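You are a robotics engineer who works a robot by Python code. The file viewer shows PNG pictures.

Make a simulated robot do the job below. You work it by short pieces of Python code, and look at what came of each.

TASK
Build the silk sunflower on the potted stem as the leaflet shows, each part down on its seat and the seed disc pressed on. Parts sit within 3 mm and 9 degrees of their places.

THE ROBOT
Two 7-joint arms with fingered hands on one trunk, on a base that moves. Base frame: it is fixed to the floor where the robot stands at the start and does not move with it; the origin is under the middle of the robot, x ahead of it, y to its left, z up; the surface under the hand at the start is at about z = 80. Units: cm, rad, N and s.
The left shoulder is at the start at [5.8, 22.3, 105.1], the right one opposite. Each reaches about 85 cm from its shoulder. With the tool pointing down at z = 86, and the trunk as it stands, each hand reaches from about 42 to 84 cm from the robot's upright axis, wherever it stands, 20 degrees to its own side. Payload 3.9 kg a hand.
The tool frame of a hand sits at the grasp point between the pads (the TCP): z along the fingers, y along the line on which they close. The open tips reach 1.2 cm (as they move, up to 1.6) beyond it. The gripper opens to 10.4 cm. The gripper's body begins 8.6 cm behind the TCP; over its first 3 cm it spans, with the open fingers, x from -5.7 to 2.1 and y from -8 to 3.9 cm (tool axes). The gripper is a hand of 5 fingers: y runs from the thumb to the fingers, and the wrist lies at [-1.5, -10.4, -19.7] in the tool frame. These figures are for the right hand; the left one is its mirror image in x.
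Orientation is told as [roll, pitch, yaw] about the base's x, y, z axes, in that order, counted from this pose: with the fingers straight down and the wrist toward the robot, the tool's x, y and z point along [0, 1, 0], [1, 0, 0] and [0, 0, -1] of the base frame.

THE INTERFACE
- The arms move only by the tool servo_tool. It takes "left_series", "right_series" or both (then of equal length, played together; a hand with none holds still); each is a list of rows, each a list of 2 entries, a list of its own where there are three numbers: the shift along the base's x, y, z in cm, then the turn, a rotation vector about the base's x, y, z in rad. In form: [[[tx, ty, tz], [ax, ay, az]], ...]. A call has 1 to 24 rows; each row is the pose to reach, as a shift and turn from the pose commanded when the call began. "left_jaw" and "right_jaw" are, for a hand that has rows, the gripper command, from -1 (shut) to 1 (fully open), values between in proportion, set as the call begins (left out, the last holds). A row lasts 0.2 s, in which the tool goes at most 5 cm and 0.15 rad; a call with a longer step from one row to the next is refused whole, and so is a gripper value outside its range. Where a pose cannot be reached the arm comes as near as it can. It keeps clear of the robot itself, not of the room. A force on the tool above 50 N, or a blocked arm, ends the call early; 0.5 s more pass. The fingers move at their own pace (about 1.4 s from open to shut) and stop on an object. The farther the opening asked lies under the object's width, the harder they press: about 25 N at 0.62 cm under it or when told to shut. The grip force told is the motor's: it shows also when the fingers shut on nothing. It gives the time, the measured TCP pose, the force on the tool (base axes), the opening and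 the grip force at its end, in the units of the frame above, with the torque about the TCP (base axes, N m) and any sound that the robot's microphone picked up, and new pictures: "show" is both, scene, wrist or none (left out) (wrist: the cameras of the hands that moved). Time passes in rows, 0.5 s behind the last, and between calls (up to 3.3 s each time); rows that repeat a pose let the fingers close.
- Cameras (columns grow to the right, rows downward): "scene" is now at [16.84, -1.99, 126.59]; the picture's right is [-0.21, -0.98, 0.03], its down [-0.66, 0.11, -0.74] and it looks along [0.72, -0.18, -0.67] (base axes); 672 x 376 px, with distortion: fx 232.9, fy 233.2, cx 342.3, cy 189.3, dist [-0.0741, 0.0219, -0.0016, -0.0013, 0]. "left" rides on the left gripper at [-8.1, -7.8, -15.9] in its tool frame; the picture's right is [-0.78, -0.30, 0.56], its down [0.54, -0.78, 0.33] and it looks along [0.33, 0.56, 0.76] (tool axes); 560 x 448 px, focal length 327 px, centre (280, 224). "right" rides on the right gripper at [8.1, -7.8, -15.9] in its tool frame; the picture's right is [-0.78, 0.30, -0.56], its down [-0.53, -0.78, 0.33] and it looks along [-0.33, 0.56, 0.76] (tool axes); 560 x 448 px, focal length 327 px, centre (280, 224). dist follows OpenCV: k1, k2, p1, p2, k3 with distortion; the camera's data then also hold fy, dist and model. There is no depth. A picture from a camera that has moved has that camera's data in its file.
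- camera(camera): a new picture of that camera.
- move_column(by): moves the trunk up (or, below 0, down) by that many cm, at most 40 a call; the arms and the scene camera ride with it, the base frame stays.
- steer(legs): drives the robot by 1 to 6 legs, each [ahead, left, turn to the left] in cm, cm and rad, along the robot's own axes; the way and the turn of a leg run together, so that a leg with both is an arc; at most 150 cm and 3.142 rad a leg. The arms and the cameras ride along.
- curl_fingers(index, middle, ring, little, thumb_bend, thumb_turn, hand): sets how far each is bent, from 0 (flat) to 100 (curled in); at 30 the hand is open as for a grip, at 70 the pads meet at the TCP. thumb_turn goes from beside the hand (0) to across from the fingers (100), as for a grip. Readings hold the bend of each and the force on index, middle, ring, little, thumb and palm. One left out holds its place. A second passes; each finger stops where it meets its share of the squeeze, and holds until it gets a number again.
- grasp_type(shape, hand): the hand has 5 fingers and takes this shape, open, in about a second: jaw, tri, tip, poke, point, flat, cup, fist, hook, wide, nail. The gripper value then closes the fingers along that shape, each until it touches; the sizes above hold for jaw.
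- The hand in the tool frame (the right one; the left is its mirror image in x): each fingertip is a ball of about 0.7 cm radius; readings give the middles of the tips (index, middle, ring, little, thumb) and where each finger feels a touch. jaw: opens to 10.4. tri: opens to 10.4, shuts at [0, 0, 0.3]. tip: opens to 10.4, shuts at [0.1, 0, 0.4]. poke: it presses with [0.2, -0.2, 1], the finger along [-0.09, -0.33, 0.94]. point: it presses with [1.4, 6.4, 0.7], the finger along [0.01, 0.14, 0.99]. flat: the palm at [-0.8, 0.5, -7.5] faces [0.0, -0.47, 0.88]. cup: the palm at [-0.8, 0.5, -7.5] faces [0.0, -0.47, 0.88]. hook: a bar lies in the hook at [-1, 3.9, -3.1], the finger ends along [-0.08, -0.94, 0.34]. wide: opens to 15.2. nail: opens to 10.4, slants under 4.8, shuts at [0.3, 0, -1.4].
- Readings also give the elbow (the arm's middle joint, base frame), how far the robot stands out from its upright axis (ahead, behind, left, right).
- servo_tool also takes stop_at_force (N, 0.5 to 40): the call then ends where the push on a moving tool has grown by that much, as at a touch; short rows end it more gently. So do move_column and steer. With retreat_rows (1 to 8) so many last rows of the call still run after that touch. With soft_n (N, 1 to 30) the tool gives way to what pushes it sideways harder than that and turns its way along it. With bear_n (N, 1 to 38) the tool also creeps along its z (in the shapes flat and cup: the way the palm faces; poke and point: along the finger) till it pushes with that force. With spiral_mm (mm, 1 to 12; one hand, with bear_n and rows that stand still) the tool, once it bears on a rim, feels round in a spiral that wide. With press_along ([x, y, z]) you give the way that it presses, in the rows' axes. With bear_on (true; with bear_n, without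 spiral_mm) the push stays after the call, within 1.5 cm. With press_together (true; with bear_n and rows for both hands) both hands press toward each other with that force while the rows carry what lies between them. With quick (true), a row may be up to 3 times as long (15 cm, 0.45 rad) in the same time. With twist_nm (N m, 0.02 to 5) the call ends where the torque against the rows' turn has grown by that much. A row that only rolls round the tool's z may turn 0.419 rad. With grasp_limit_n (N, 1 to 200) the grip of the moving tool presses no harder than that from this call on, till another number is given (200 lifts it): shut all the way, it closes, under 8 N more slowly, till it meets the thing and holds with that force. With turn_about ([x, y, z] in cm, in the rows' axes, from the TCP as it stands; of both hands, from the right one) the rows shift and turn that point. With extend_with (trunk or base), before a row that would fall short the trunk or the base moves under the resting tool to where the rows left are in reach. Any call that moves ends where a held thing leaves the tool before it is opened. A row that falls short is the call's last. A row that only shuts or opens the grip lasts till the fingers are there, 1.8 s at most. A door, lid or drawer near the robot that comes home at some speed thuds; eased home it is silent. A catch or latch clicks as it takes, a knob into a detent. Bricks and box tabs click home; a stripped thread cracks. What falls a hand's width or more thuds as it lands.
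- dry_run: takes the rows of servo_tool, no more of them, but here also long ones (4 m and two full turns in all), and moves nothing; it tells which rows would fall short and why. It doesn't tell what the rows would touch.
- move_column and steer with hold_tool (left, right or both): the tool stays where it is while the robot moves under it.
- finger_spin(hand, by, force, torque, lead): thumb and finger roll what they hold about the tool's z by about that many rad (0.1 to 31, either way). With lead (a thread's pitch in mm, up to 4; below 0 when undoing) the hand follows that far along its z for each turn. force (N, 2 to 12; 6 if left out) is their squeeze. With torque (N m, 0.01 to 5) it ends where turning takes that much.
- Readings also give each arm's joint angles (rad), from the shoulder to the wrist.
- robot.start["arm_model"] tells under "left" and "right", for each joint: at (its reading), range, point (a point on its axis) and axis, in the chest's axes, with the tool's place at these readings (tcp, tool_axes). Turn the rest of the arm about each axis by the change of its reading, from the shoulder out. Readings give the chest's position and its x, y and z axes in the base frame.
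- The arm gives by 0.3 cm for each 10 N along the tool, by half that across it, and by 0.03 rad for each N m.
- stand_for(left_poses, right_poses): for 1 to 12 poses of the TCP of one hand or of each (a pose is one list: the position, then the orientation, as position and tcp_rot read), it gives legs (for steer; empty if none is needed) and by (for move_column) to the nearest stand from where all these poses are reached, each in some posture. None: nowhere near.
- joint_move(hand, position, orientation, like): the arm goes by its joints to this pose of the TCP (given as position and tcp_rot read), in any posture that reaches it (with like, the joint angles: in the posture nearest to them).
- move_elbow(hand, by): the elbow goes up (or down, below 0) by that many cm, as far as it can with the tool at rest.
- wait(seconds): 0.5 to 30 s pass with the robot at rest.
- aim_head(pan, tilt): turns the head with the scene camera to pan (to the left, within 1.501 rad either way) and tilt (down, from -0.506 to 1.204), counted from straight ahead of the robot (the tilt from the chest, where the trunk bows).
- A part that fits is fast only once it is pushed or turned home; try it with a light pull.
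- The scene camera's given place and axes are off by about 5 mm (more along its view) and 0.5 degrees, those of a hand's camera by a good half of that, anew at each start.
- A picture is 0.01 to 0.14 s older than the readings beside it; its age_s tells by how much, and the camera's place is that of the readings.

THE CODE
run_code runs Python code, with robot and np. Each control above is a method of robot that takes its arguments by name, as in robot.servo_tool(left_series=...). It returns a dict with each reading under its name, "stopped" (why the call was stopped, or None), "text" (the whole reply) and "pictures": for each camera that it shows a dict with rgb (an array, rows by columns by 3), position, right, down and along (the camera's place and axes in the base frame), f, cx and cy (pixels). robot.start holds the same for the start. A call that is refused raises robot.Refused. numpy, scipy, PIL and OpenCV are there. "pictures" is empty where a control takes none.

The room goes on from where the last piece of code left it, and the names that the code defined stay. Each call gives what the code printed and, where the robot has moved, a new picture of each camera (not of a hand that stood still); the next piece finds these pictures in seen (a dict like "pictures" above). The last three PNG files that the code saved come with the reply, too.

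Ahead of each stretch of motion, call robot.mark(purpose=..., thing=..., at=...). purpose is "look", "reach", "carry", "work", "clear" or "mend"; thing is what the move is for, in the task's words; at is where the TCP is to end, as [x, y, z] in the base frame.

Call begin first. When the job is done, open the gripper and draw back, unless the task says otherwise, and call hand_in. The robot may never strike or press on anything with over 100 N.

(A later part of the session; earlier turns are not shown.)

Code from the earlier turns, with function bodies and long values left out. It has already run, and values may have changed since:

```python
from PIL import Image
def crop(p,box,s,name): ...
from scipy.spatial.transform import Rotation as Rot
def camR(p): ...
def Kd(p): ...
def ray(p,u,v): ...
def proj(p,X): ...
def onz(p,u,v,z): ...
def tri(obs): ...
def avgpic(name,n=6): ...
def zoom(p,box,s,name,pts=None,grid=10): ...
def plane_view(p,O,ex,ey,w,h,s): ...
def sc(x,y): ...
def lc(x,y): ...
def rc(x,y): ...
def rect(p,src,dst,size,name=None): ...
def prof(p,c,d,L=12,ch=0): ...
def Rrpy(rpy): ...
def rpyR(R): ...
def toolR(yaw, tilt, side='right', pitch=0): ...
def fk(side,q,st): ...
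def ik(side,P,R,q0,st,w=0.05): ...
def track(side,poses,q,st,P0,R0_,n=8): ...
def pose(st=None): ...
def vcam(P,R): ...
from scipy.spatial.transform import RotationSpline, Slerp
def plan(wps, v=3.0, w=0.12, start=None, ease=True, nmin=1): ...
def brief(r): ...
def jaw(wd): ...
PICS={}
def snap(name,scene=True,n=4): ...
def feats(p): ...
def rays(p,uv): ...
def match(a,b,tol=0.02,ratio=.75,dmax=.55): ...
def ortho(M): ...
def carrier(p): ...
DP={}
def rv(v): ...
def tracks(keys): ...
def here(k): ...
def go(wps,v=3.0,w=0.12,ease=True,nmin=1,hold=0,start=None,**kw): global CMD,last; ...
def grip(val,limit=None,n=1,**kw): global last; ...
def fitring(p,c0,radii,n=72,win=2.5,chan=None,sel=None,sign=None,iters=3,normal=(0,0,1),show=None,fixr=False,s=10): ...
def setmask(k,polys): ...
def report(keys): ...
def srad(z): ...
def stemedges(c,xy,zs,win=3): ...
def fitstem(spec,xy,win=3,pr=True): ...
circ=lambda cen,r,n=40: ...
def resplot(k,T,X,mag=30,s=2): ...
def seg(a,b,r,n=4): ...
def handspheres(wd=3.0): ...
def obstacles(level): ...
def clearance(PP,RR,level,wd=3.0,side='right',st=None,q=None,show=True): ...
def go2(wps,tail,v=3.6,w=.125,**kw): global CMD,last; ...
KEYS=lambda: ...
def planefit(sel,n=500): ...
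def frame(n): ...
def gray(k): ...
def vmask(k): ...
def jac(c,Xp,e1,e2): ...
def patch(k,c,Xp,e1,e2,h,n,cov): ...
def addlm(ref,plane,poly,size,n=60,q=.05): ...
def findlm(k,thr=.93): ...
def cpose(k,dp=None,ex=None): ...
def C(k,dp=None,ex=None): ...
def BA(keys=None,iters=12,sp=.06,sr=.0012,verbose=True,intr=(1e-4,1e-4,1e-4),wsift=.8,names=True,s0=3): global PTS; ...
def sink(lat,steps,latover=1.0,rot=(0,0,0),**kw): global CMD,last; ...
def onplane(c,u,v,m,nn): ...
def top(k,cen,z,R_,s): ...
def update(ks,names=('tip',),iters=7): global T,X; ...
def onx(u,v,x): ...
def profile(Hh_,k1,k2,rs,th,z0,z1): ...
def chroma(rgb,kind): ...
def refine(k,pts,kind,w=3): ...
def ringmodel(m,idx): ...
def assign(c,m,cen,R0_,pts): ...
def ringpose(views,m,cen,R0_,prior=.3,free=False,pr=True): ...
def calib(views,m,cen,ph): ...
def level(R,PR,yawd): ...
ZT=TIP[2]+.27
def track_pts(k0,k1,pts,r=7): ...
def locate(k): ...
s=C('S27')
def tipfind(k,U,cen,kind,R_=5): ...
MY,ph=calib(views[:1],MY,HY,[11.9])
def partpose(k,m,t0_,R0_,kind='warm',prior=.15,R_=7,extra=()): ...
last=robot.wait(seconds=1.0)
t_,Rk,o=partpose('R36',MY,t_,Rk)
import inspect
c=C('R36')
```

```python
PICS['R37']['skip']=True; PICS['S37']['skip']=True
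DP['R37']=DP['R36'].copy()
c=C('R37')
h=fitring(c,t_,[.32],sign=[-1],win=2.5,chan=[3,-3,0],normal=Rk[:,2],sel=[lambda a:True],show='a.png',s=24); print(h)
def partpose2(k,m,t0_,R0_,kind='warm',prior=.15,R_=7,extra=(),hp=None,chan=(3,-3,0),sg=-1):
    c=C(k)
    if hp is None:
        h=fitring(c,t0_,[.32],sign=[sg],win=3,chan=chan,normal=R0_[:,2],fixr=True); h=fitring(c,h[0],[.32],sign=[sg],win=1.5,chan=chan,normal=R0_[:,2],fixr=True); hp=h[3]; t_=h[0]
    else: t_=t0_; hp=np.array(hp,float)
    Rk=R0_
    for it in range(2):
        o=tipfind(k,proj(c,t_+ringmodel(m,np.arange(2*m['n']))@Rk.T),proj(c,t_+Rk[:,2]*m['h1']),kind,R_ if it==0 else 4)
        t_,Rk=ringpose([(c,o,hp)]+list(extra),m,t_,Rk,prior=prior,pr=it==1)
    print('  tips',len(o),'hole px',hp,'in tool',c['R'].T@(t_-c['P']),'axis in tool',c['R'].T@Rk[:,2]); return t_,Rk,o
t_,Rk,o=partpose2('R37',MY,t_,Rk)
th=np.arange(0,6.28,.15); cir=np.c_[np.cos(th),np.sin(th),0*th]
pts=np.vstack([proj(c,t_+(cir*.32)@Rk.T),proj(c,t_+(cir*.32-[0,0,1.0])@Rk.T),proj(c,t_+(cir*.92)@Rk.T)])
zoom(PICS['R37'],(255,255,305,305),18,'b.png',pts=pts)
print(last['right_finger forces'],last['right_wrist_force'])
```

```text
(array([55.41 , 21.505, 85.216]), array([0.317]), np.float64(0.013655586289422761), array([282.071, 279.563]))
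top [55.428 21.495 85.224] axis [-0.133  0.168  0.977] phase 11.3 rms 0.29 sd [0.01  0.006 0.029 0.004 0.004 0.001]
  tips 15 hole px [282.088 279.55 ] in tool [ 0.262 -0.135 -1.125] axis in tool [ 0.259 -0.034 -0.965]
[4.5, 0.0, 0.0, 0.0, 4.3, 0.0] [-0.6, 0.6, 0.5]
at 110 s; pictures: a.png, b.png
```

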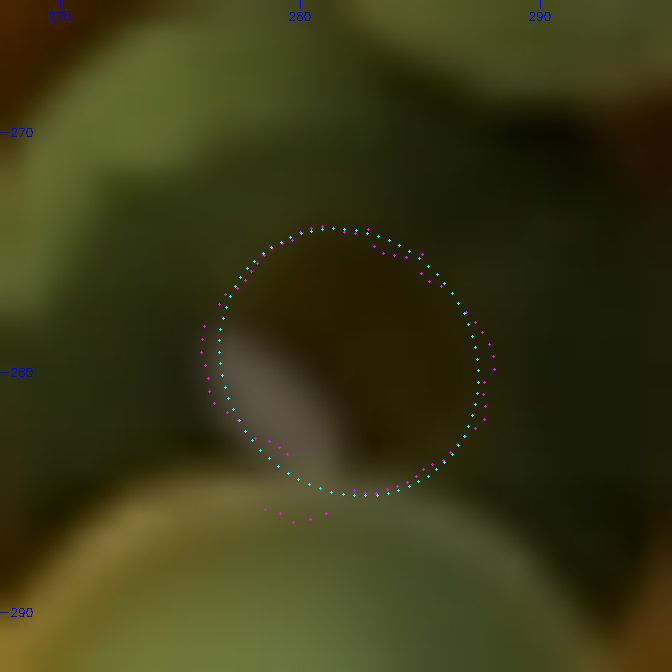

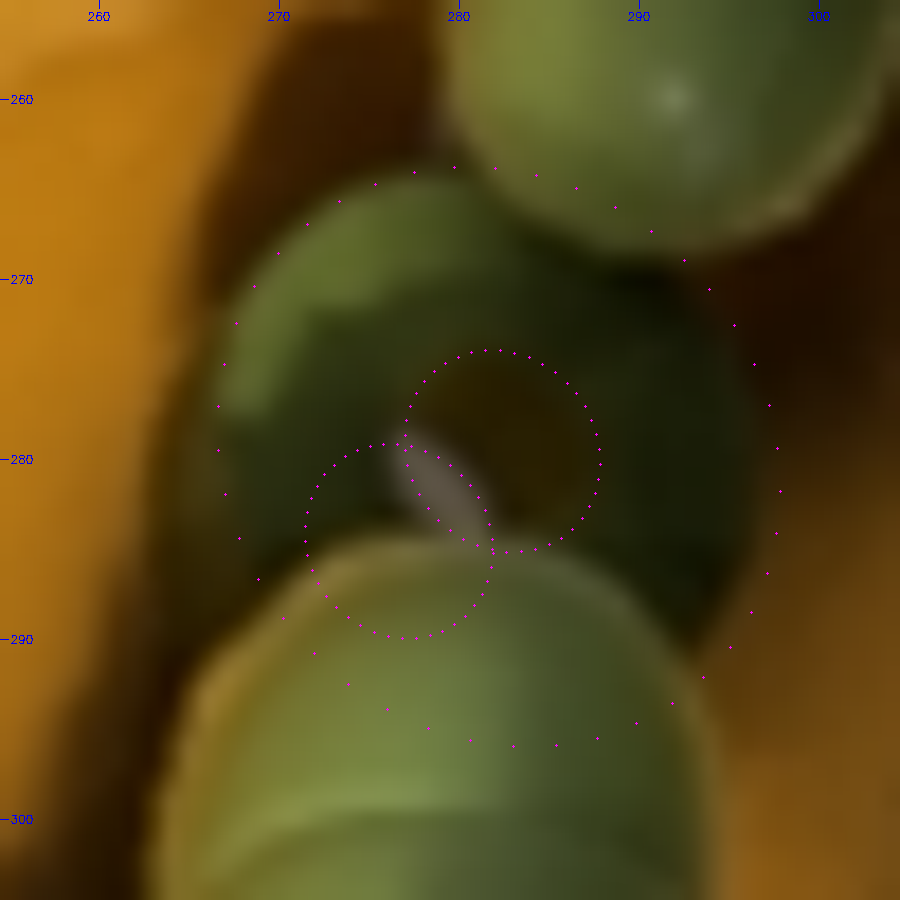

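```python
t_,Rk,o=partpose2('R37',MY,t_,Rk,hp=(281.8,279.7))
CMD=here('R37'); c=C('R37'); HUB=c['R'].T@(t_-c['P']); PR=c['R'].T@Rk
Rt=level(CMD[1],PR,-41.3); print('rpy',np.degrees(rpyR(Rt)),'part',(Rt@PR).round(3), np.degrees(np.arctan2((Rt@PR)[1,0],(Rt@PR)[0,0])))
tipxy=PTS['tip'][:2]; print(PTS['tip'],ZT)
Ph=np.r_[tipxy,ZT+1.3+1.0]-Rt@HUB; print('hover',Ph)
sl=Slerp([0,1],Rot.from_matrix([CMD[1],Rt]))
wp=[(CMD[0]+[-.3,-1.5,7],sl(.12).as_matrix()),(np.array([54.3,6,105.0]),sl(.55).as_matrix()),(np.array([53.8,-13,113.2]),sl(.88).as_matrix()),(Ph+[0,0,2.4],Rt)]
rows,PP,RR=plan(wp,3.9,.125,start=CMD); print(len(rows))
q=clearance(PP,RR,3,wd=1.8)
q=clearance([Ph,Ph-[0,0,5.7]],[Rt,Rt],2,wd=1.8,q=q)
r=robot.dry_run(right_series=rows+[[(np.array(rows[-1][0])-[0,0,8]).tolist(),rows[-1][1]]]); print(r['text'])
```

```text
top [55.427 21.493 85.205] axis [-0.133  0.165  0.977] phase 11.3 rms 0.35 sd [0.01  0.007 0.036 0.005 0.004 0.001]
  tips 15 hole px [281.8 279.7] in tool [ 0.26  -0.136 -1.107] axis in tool [ 0.256 -0.035 -0.966]
rpy [14.763  2.025 -7.983] part [[ 0.861  0.508  0.   ]
 [-0.508  0.861  0.002]
 [ 0.001 -0.001  1.   ]] -30.527863439362925
[ 53.662 -27.753 109.062] 109.3261824414571
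hover [ 53.761 -27.736 110.486]
20
[55.6 21.1 86.2] [ 3.  1. 32.] hand 27.9 arm 7.5 ik 0.0 [ 1.75 -0.16 -1.57  1.13 -1.98  1.09 -2.29] el [ 38. -15. 106.]
[55.5 20.6 88.6] [ 4.  1. 30.] hand 28.5 arm 7.1 ik 0.0 [ 1.79 -0.14 -1.54  1.15 -1.96  1.13 -2.26] el [ 38. -15. 107.]
[55.3 19.9 91. ] [ 4.  0. 28.] hand 29.0 arm 6.8 ik 0.0 [ 1.83 -0.12 -1.52  1.18 -1.94  1.17 -2.23] el [ 38. -16. 108.]
[55.2 18.7 93.5] [ 5.  0. 25.] hand 29.4 arm 6.5 ik 0.0 [ 1.87 -0.08 -1.49  1.23 -1.93  1.21 -2.18] el [ 38. -17. 110.]
[55.  16.9 96. ] [ 6.  0. 23.] hand 28.8 arm 6.1 ik 0.0 [ 1.9  -0.03 -1.46  1.28 -1.91  1.26 -2.13] el [ 38. -19. 111.]
[54.8 14.5 98.6] [ 7.  0. 20.] hand 27.6 arm 5.8 ik 0.0 [ 1.94  0.03 -1.44  1.35 -1.89  1.31 -2.08] el [ 38. -21. 112.]
[ 54.6  11.6 101. ] [ 8.  0. 16.] hand 26.2 arm 5.9 ik 0.0 [ 1.98  0.11 -1.41  1.42 -1.86  1.36 -2.04] el [ 37. -24. 114.]
[ 54.4   8.6 103.3] [ 9.  0. 13.] hand 24.1 arm 6.5 ik 0.0 [ 2.01  0.19 -1.38  1.47 -1.83  1.41 -2.  ] el [ 37. -26. 114.]
[ 54.3   5.5 105.3] [10.  0. 10.] hand 22.0 arm 7.4 ik 0.0 [ 2.03  0.26 -1.36  1.52 -1.8   1.45 -1.98] el [ 36. -28. 115.]
[ 54.2   2.4 107.3] [10.  1.  8.] hand 19.6 arm 8.6 ik 0.0 [ 2.06  0.33 -1.33  1.55 -1.77  1.49 -1.97] el [ 35. -31. 116.]
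[ 54.   -0.9 109.3] [11.  1.  5.] hand 16.8 arm 10.2 ik 0.0 [ 2.09  0.41 -1.31  1.57 -1.74  1.53 -1.98] el [ 34. -33. 117.]
[ 53.9  -4.4 111. ] [12.  1.  3.] hand 14.4 arm 11.8 ik 0.0 [ 2.11  0.48 -1.28  1.58 -1.71  1.57 -2.  ] el [ 33. -35. 117.]
[ 53.9  -7.8 112.4] [12.  1.  0.] hand 12.3 arm 13.5 ik 0.0 [ 2.12  0.55 -1.27  1.59 -1.68  1.59 -2.02] el [ 32. -38. 117.]
[ 53.8 -11.2 113.1] [13.  1. -2.] hand 10.6 arm 14.8 ik 0.0 [ 2.13  0.63 -1.25  1.6  -1.67  1.62 -2.04] el [ 31. -40. 117.]
[ 53.8 -14.4 113.2] [14.  1. -4.] hand 9.3 arm 15.5 ik 0.0 [ 2.13  0.7  -1.24  1.62 -1.66  1.62 -2.06] el [ 30. -42. 116.]
[ 53.8 -17.5 113.2] [14.  2. -5.] hand 7.3 arm 16.0 ik 0.0 [ 2.12  0.77 -1.24  1.62 -1.65  1.63 -2.1 ] el [ 29. -43. 115.]
[ 53.8 -20.5 113.2] [14.  2. -6.] hand 5.9 arm 16.6 ik 0.0 [ 2.12  0.83 -1.23  1.62 -1.64  1.63 -2.15] el [ 27. -45. 115.]
[ 53.8 -23.2 113.1] [14.  2. -7.] hand 4.7 arm 17.1 ik 0.0 [ 2.11  0.88 -1.22  1.61 -1.63  1.63 -2.2 ] el [ 26. -46. 114.]
[ 53.8 -25.6 113. ] [15.  2. -7.] hand 3.1 arm 17.7 ik 0.0 [ 2.11  0.92 -1.22  1.6  -1.63  1.63 -2.24] el [ 25. -47. 114.]
[ 53.8 -27.7 112.9] [15.  2. -8.] hand 2.4 arm 18.2 ik 0.0 [ 2.1   0.96 -1.21  1.58 -1.62  1.63 -2.28] el [ 24. -48. 113.]
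[ 53.8 -27.7 110.5] [15.  2. -8.] hand 0.5 arm 17.1 ik 0.0 [ 2.06  1.   -1.22  1.64 -1.64  1.58 -2.26] el [ 24. -48. 112.]
[ 53.8 -27.7 104.8] [15.  2. -8.] hand 0.1 arm 12.4 ik 0.0 [ 1.95  1.08 -1.26  1.76 -1.68  1.47 -2.21] el [ 22. -50. 110.]
every row is in reach
right fingertips at the last pose, as now bent (base frame): [[54.9, -27.9, 106.2], [53.2, -29.9, 110.2], [52.9, -31.6, 110.5], [52.6, -32.9, 110.8], [52.2, -27.6, 106.4]]
at 110 s; pictures: scene
```

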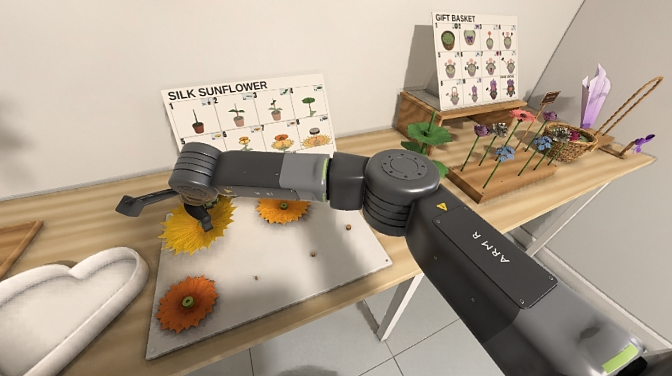

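```python
robot.mark(purpose='carry',thing='yellow petal ring',at=Ph.round(1).tolist())
go2(wp,[1.0,.8,.6],v=3.9,w=.125)
snap('38')
Image.fromarray(PICS['R38']['rgb'].astype(np.uint8)).resize((1120,896),Image.BICUBIC).save('a.png')
zoom(PICS['S38'],(360,30,520,170),7,'b.png',pts=proj(C('S38'),PTS['tip']))
```

```text
t 115.4 stopped None P [53.65, -27.68, 110.46] rpy [0.254, 0.036, -0.138] F [-0.6, -0.1, 0.2] T [0.01, 0.03, 0.0] w 1.14 grip 6.2 [5.2, 0.0, 0.0, 0.0, 5.1, 0.0]
  tips [0.29, 1.33, -1.44] [0.26, -1.38, -1.5] q [2.115, 1.0, -1.295, 1.651, -1.613, 1.56, -2.243] chest [1.94, -0.03, 105.89]
  EXTRA ['right_touch: [[-0.08, 0.79, -0.81], -, -, -, [-0.15, -0.92, -0.75]]', "right joints allow a turn about the tool's z of: [1.92, -0.524]"]
  cmd [ 53.761 -27.736 110.486] [ 0.258  0.035 -0.139]
at 115 s; pictures: scene, right, a.png, b.png
```

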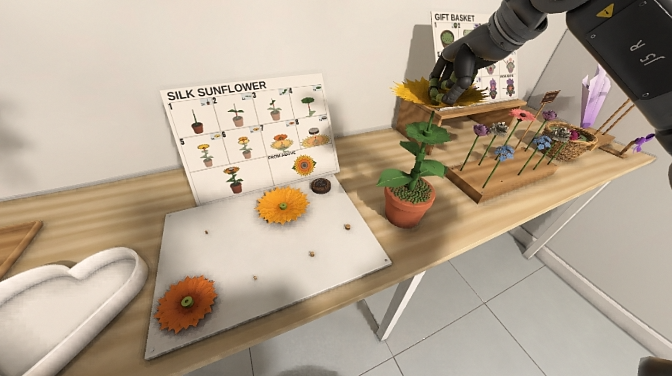

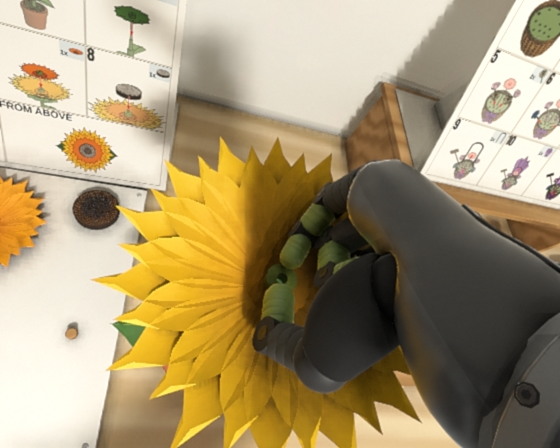

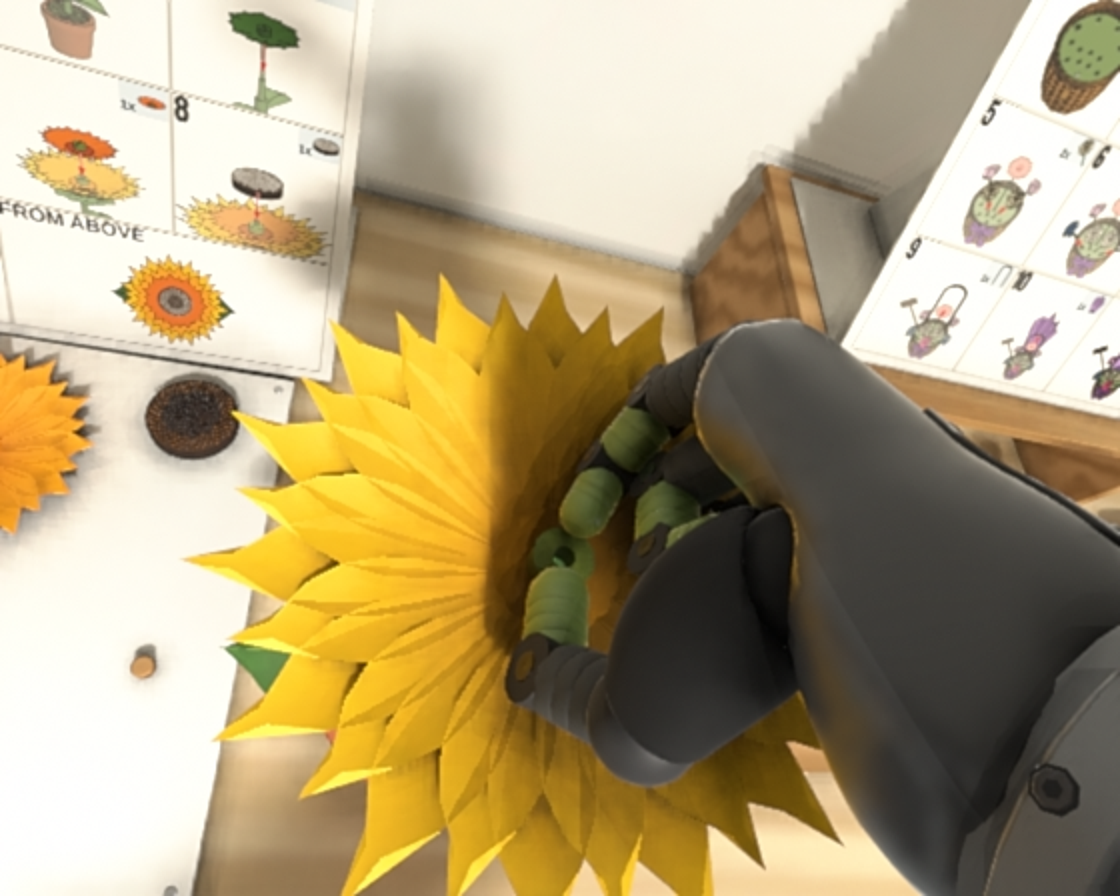

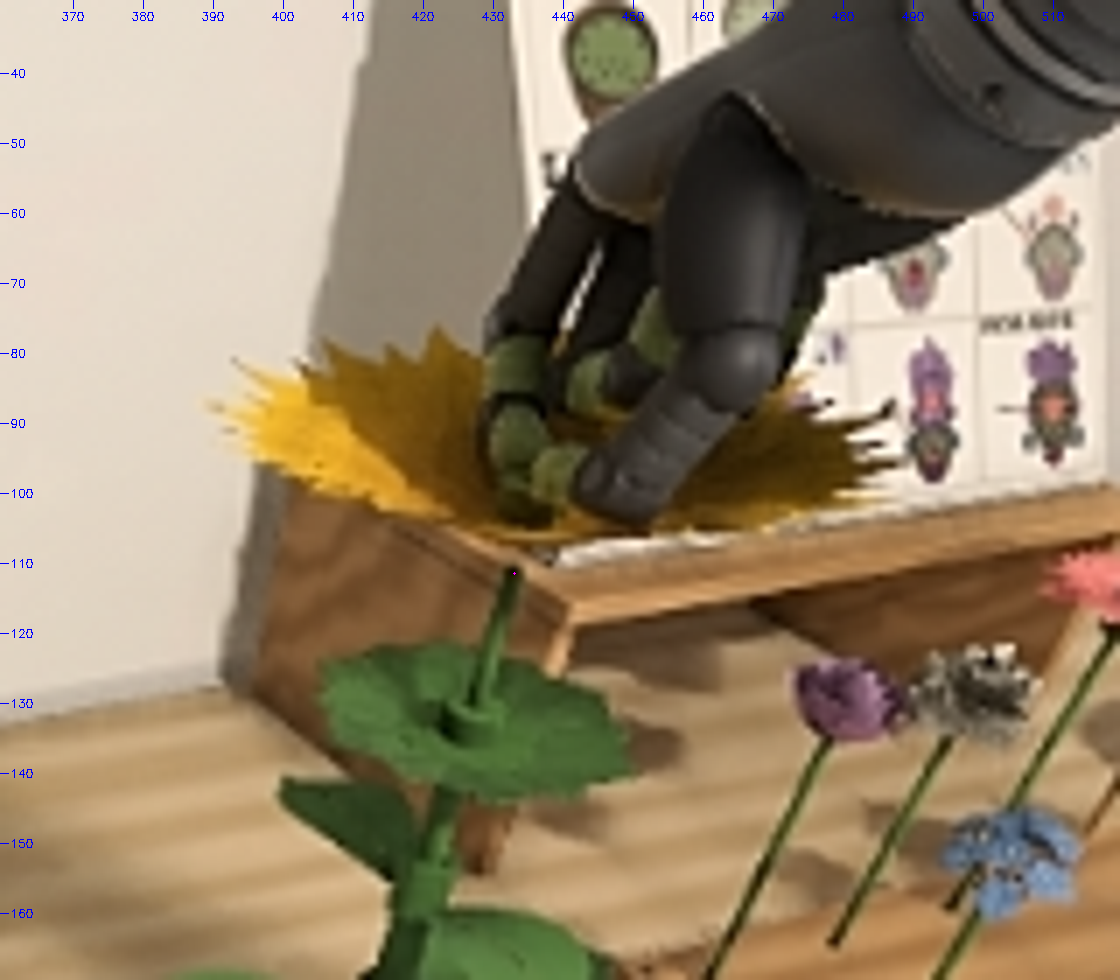

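```python
YELP=[(90,280),(110,200),(160,155),(220,130),(285,132),(340,150),(430,330),(430,448),(160,448),(100,375)]
setmask('R38',[YELP]); setmask('S38',[[(385,70),(440,60),(470,0),(672,0),(672,140),(560,90),(490,110),(385,110)]])
locate('R38'); locate('S38')
c=C('R38'); t0=c['P']+c['R']@HUB; R0=c['R']@PR
t_,Rk,o=partpose2('R38',MY,t0,rv([0,0,-.06])@R0,R_=9,chan=(.3,.5,.2),sg=1)
zoom(PICS['R38'],(80,120,440,448),3,'a.png',pts=np.vstack([o,proj(c,t_+ringmodel(MY,np.arange(30))@Rk.T)]))
pts=np.vstack([proj(c,t_+(cir*.32)@Rk.T),proj(c,t_+(cir*.32-[0,0,1.0])@Rk.T),proj(c,t_+(cir*.92)@Rk.T)])
zoom(PICS['R38'],(255,255,305,305),18,'b.png',pts=pts)
print('bottom',t_-Rk[:,2]*1.0,'tip',PTS['tip'])
```

```text
R38 55 lm [ 0.05  0.03 -0.03] [ 0.4  0.2 -0.9] med 0.05 [ 53.782 -27.682 110.453]
S38 85 lm [-0.  0. -0.] [0.1 0.  0.1] med 0.04 [ 16.609  -1.898 126.829]
top [ 53.792 -27.661 111.529] axis [0.061 0.061 0.996] phase -33.2 rms 0.6 sd [0.009 0.007 0.017 0.005 0.003 0.001]
  tips 15 hole px [281.716 278.14 ] in tool [ 0.293 -0.031 -1.034] axis in tool [ 0.318  0.017 -0.948]
bottom [ 53.731 -27.721 110.532] tip [ 53.662 -27.753 109.062]
at 115 s; pictures: a.png, b.png
```

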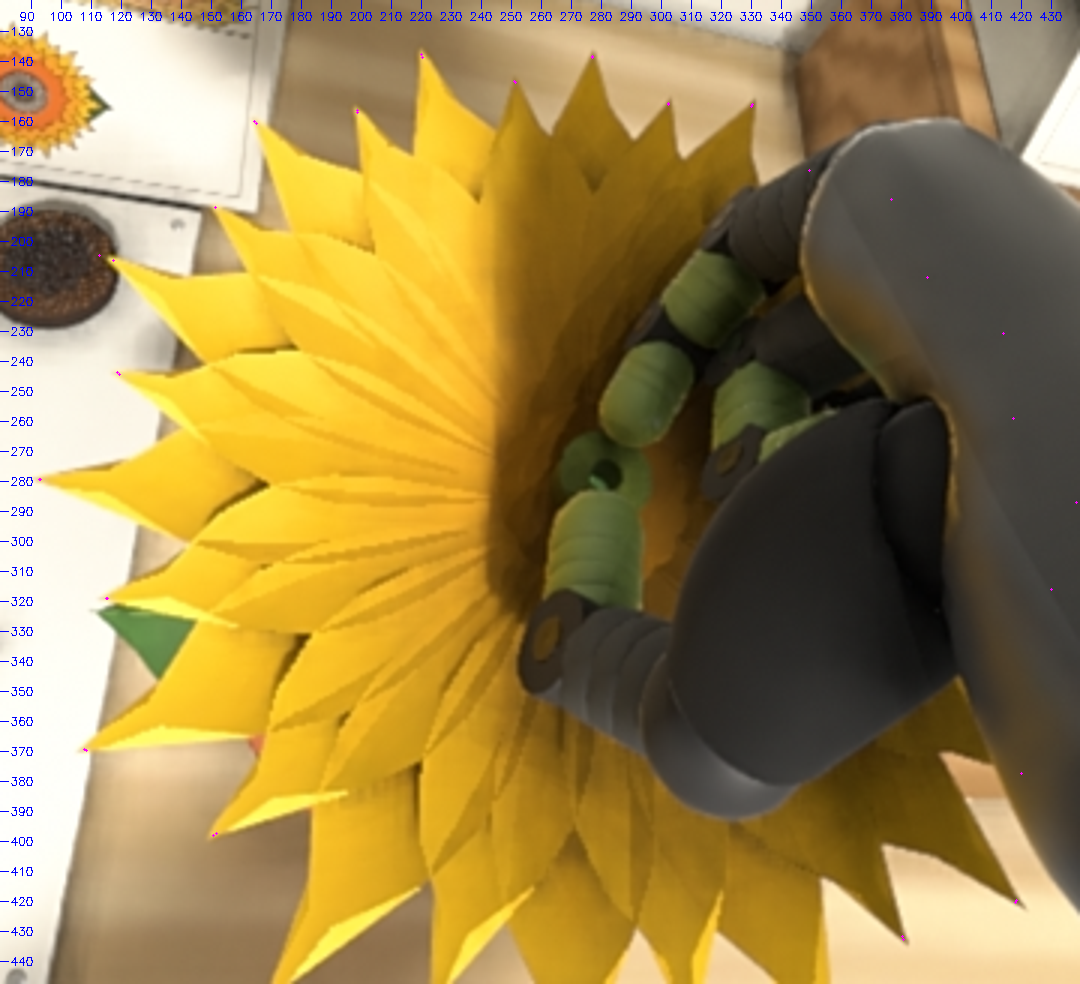

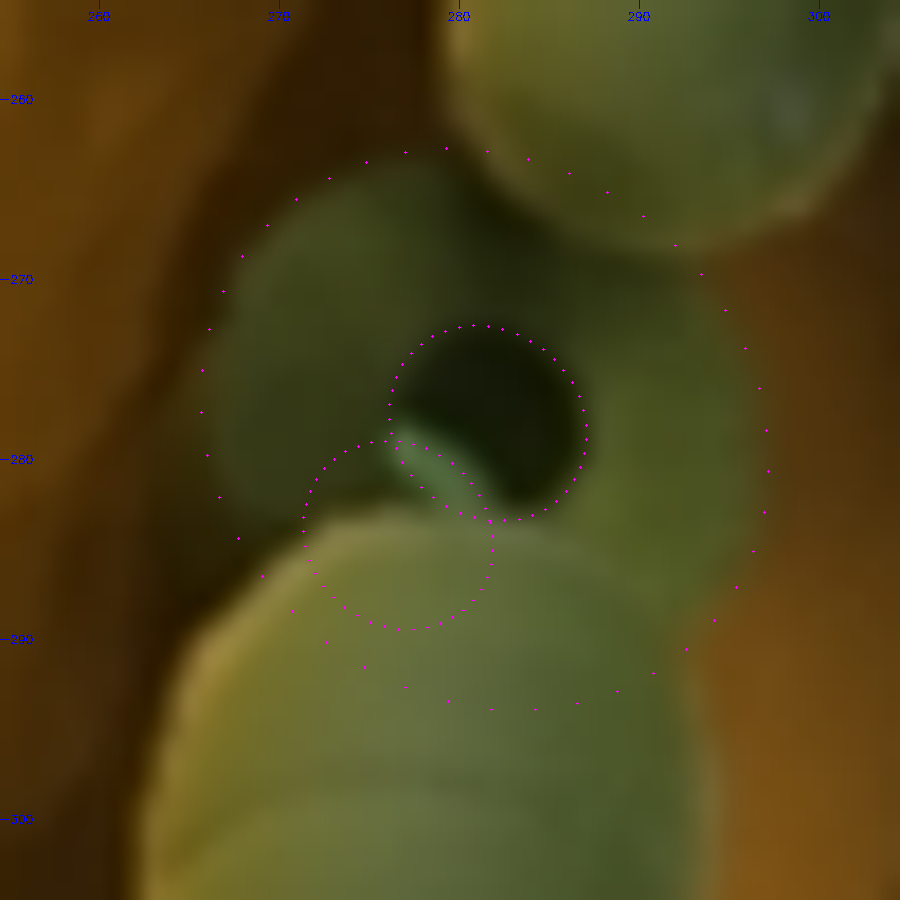

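```python
HUB=c['R'].T@(t_-c['P']); PR=c['R'].T@Rk
Rn=level(c['R'],PR,3.0); rot=Rot.from_matrix(Rn@c['R'].T).as_rotvec()
BOT=HUB-PR[:,2]*1.0
Pn=np.r_[tipxy,ZT+.45]-Rn@BOT; d=Pn-c['P']; print(rot,d)
robot.mark(purpose='carry',thing='yellow petal ring',at=[53.7,-27.7,104.9])
dz=-d[2]
sink(d[:2],[dz*.3,dz*.3,dz*.2,dz*.2],latover=dz*.8,rot=rot,stop_at_force=2)
snap('39')
setmask('R39',[YELP]); setmask('S39',[[(385,70),(440,60),(470,0),(672,0),(672,140),(560,90),(490,115),(385,115)]])
locate('R39'); locate('S39')
c=C('R39'); t0=c['P']+c['R']@HUB; R0=c['R']@PR
t_,Rk,o=partpose2('R39',MY,t0,R0,R_=7,chan=(.3,.5,.2),sg=1)
zoom(PICS['R39'],(80,120,440,448),3,'a.png',pts=np.vstack([o,proj(c,t_+ringmodel(MY,np.arange(30))@Rk.T)]))
pts=np.vstack([proj(c,t_+(cir*.32)@Rk.T),proj(c,t_+(cir*.32-[0,0,1.0])@Rk.T),proj(c,t_+(cir*.92)@Rk.T)])
zoom(PICS['R39'],(255,255,305,305),18,'b.png',pts=pts)
print('bottom',t_-Rk[:,2]*1.0,'tip',PTS['tip'])
s=C('S39'); zoom(PICS['S39'],(380,65,500,155),9,'c.png',pts=np.vstack([proj(s,t_+ringmodel(MY,np.arange(30))@Rk.T),proj(s,PTS['tip'])]))
```

```text
[ 0.062 -0.059  0.052] [-0.067 -0.024 -0.751]
t 116.5 stopped None P [53.53, -27.67, 109.65] rpy [0.32, -0.019, -0.089] F [-0.2, 0.7, 1.0] T [-0.01, 0.03, 0.0] w 1.14 grip 5.9 [4.9, 0.0, 0.0, 0.0, 5.0, 0.0]
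  tips [0.28, 1.27, -1.28] [0.17, -1.37, -1.43] q [2.063, 1.07, -1.265, 1.709, -1.588, 1.454, -2.272] chest [1.94, -0.03, 105.89]
  EXTRA ['right_touch: [[-0.06, 0.82, -0.81], -, -, -, [-0.18, -0.83, -0.72]]', "right joints allow a turn about the tool's z of: [2.094, -0.524]"]
  moved [-0.12  0.01 -0.81] asked [-0.06684752095826951, -0.024319813120882827, -0.7505258643082016]
R39 56 lm [0.04 0.06 0.01] [-0.9  0.3  0.5] med 0.04 [ 53.617 -27.704 109.695]
S39 88 lm [-0.  0.  0.] [-0.   0.   0.1] med 0.04 [ 16.607  -1.899 126.83 ]
top [ 53.532 -27.785 110.769] axis [-0.002  0.004  1.   ] phase -30.3 rms 0.0 sd [0.064 0.029 0.133 0.1   0.1   0.1  ]
  tips 0 hole px [282.181 278.683] in tool [ 0.254 -0.058 -1.048] axis in tool [ 0.318  0.017 -0.948]
Traceback (most recent call last):
  File "code90", line 13, in <module>
    zoom(PICS['R39'],(80,120,440,448),3,'a.png',pts=np.vstack([o,proj(c,t_+ringmodel(MY,np.arange(30))@Rk.T)]))
                                                    ~~~~~~~~~^^^^^^^^^^^^^^^^^^^^^^^^^^^^^^^^^^^^^^^^^^^^^^^^^
ValueError: all the input array dimensions except for the concatenation axis must match exactly, but along dimension 1, the array at index 0 has size 0 and the array at index 1 has size 2
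at 117 s; pictures: scene, right
```

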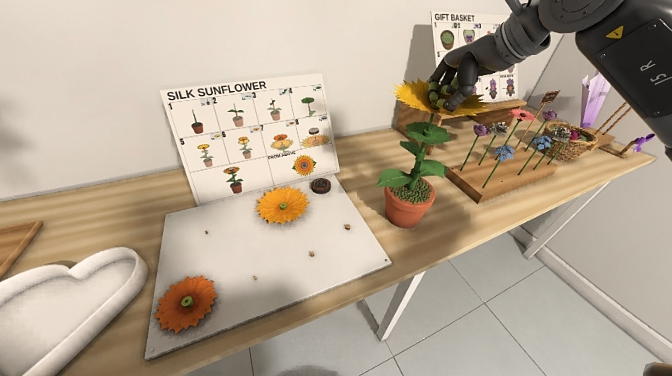

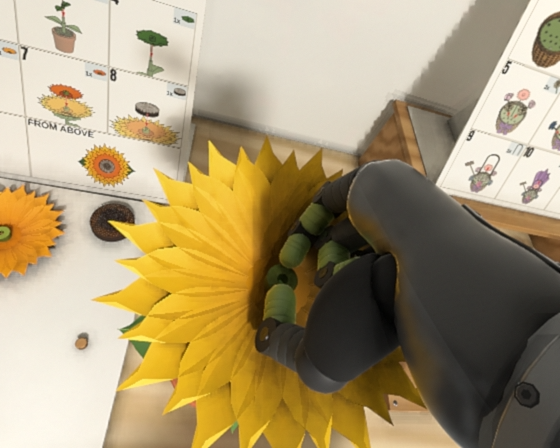

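```python
def search(k,m,t0,R0,kind='warm',rng=12):
    c=C(k); best=None
    for a in np.arange(-rng,rng+.1,1.5):
        R=R0@rv([0,0,np.radians(a)]); U=proj(c,t0+ringmodel(m,np.arange(2*m['n']))@R.T)
        o=tipfind(k,U,proj(c,t0+R[:,2]*m['h1']),kind,7)
        if len(o)<3: continue
        e=np.median(np.linalg.norm(o[:,None]-U[None],axis=2).min(1)); sc=len(o)-e
        if best is None or sc>best[0]: best=(sc,a,R)
    print('search',best[:2]); return best[2]
def showring(k,m,t_,Rk,o,L=1.0,box=(80,120,440,448)):
    c=C(k)
    zoom(PICS[k],box,3,'a.png',pts=np.vstack([np.reshape(o,(-1,2)),proj(c,t_+ringmodel(m,np.arange(2*m['n']))@Rk.T)]))
    pts=np.vstack([proj(c,t_+(cir*.32)@Rk.T),proj(c,t_+(cir*.32-[0,0,L])@Rk.T),proj(c,t_+(cir*.92)@Rk.T)])
    u=proj(c,t_).astype(int); zoom(PICS[k],(u[0]-25,u[1]-25,u[0]+25,u[1]+25),18,'b.png',pts=pts)
    print('bottom',t_-Rk[:,2]*L,'tip',PTS['tip'])
    ks='S'+k[1:]
    if ks in PICS:
        s=C(ks); u=proj(s,t_).astype(int); zoom(PICS[ks],(u[0]-60,u[1]-40,u[0]+60,u[1]+50),9,'c.png',pts=np.vstack([proj(s,t_+ringmodel(m,np.arange(2*m['n']))@Rk.T),proj(s,PTS['tip'])]))
R0=search('R39',MY,t0,R0)
t_,Rk,o=partpose2('R39',MY,t0,R0,R_=9,chan=(.3,.5,.2),sg=1)
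showring('R39',MY,t_,Rk,o)
```

```text
search (np.float64(13.375013659962718), np.float64(4.5))
top [ 53.535 -27.767 110.786] axis [-0.025  0.013  1.   ] phase -25.3 rms 0.57 sd [0.01  0.007 0.017 0.005 0.003 0.001]
  tips 16 hole px [282.181 278.683] in tool [ 0.277 -0.055 -1.059] axis in tool [ 0.325 -0.007 -0.946]
bottom [ 53.56  -27.78  109.787] tip [ 53.662 -27.753 109.062]
at 117 s; pictures: a.png, b.png, c.png
```

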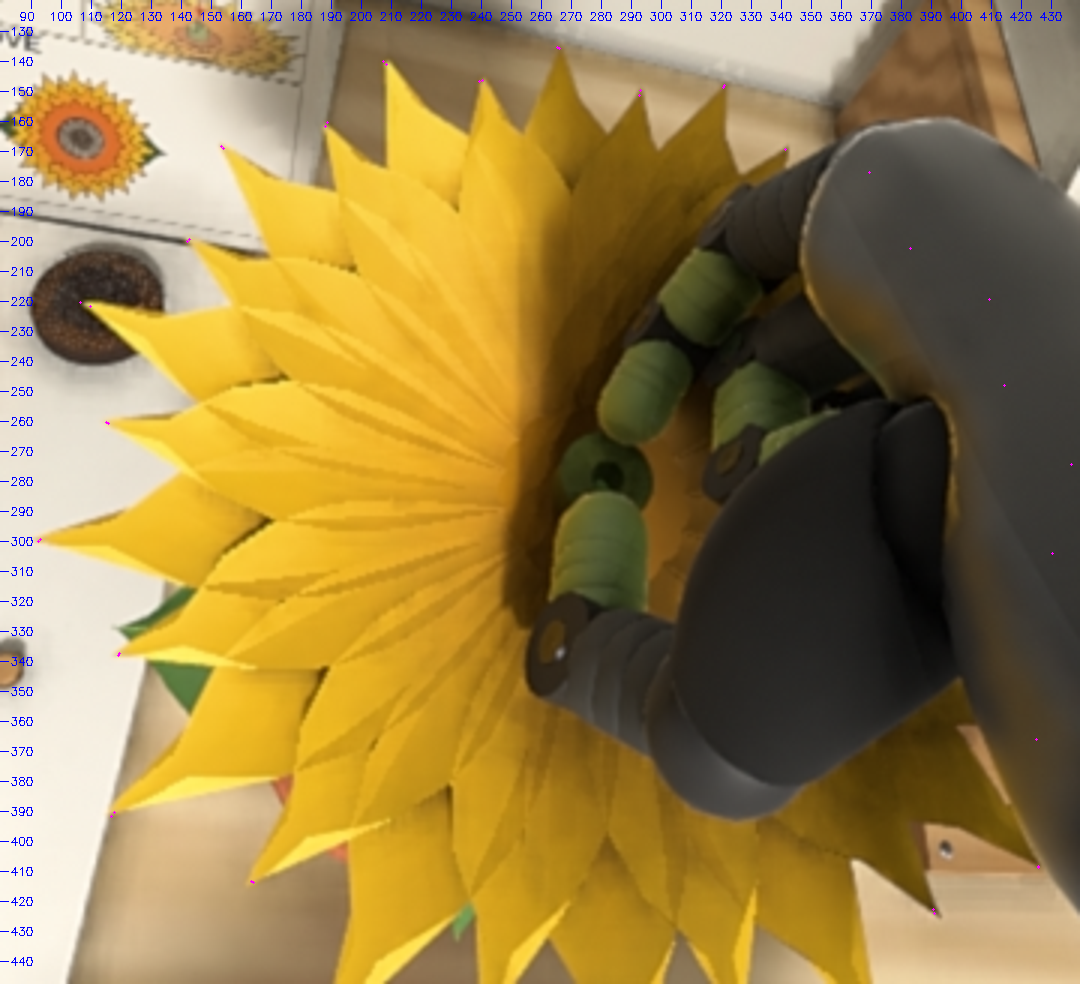

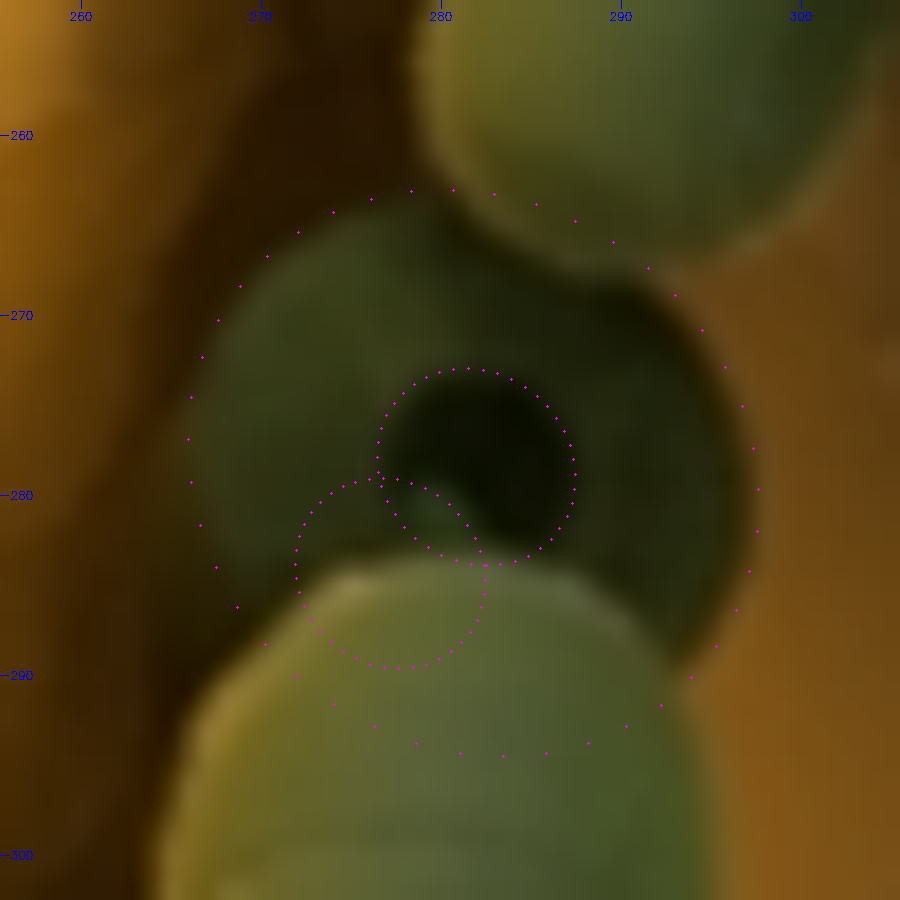

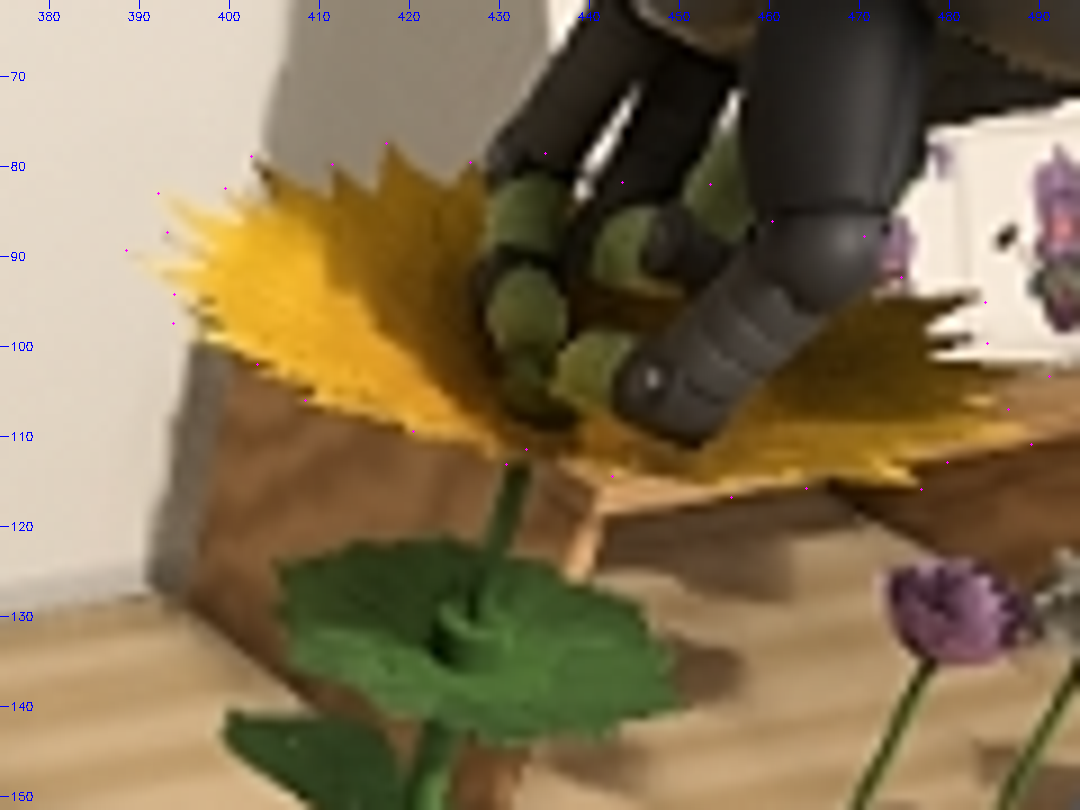

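```python
HUB=c['R'].T@(t_-c['P']); PR=c['R'].T@Rk
sink([.09,.03],[.2,.2,.2,.2,.2,.2],latover=.4,stop_at_force=1.8)
snap('40')
setmask('R40',[YELP]); setmask('S40',[[(385,70),(440,60),(470,0),(672,0),(672,140),(560,90),(490,125),(385,125)]])
locate('R40'); locate('S40')
c=C('R40'); t0=c['P']+c['R']@HUB; R0=search('R40',MY,t0,c['R']@PR)
t_,Rk,o=partpose2('R40',MY,t0,R0,R_=9,chan=(.3,.5,.2),sg=1)
showring('R40',MY,t_,Rk,o)
```

```text
t 118.0 stopped stopped in row 5 (right hand): the force on the tool changed by as much as was asked; the commanded pose now lies on the row's line, as far along as the tool got P [53.62, -27.54, 109.06] rpy [0.321, -0.019, -0.089] F [0.0, -0.1, -0.3] T [0.01, -0.05, 0.0] w 1.15 grip 6.2 [4.8, 0.0, 0.1, 0.0, 4.8, 0.1]
  tips [0.28, 1.27, -1.28] [0.17, -1.37, -1.43] q [2.051, 1.075, -1.267, 1.719, -1.597, 1.44, -2.269] chest [1.93, -0.03, 105.89]
  EXTRA ['right_touch: [[-0.06, 0.82, -0.79], -, -, -, [-0.23, -0.89, -0.82]]', "right joints allow a turn about the tool's z of: [2.094, -0.524]", "stopped in row 5 (right hand): the force on the tool changed by as much as was asked; the commanded pose now lies on the row's line, as far along as the tool got"]
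  moved [ 0.09  0.13 -0.59] asked [0.09, 0.03, -1.2]
R40 55 lm [0.13 0.01 0.02] [-1.2 -0.5  0.1] med 0.04 [ 53.761 -27.633 109.082]
S40 87 lm [ 0.   -0.   -0.01] [0.  0.1 0.1] med 0.03 [ 16.593  -1.9   126.834]
search (np.float64(13.499166898019691), np.float64(0.0))
top [ 53.679 -27.707 110.196] axis [-0.023 -0.013  1.   ] phase -24.8 rms 0.65 sd [0.011 0.008 0.018 0.004 0.004 0.001]
  tips 16 hole px [282.435 278.756] in tool [ 0.274 -0.053 -1.083] axis in tool [ 0.3   -0.003 -0.954]
bottom [ 53.703 -27.694 109.196] tip [ 53.662 -27.753 109.062]
at 118 s; pictures: scene, right, a.png, b.png, c.png
```

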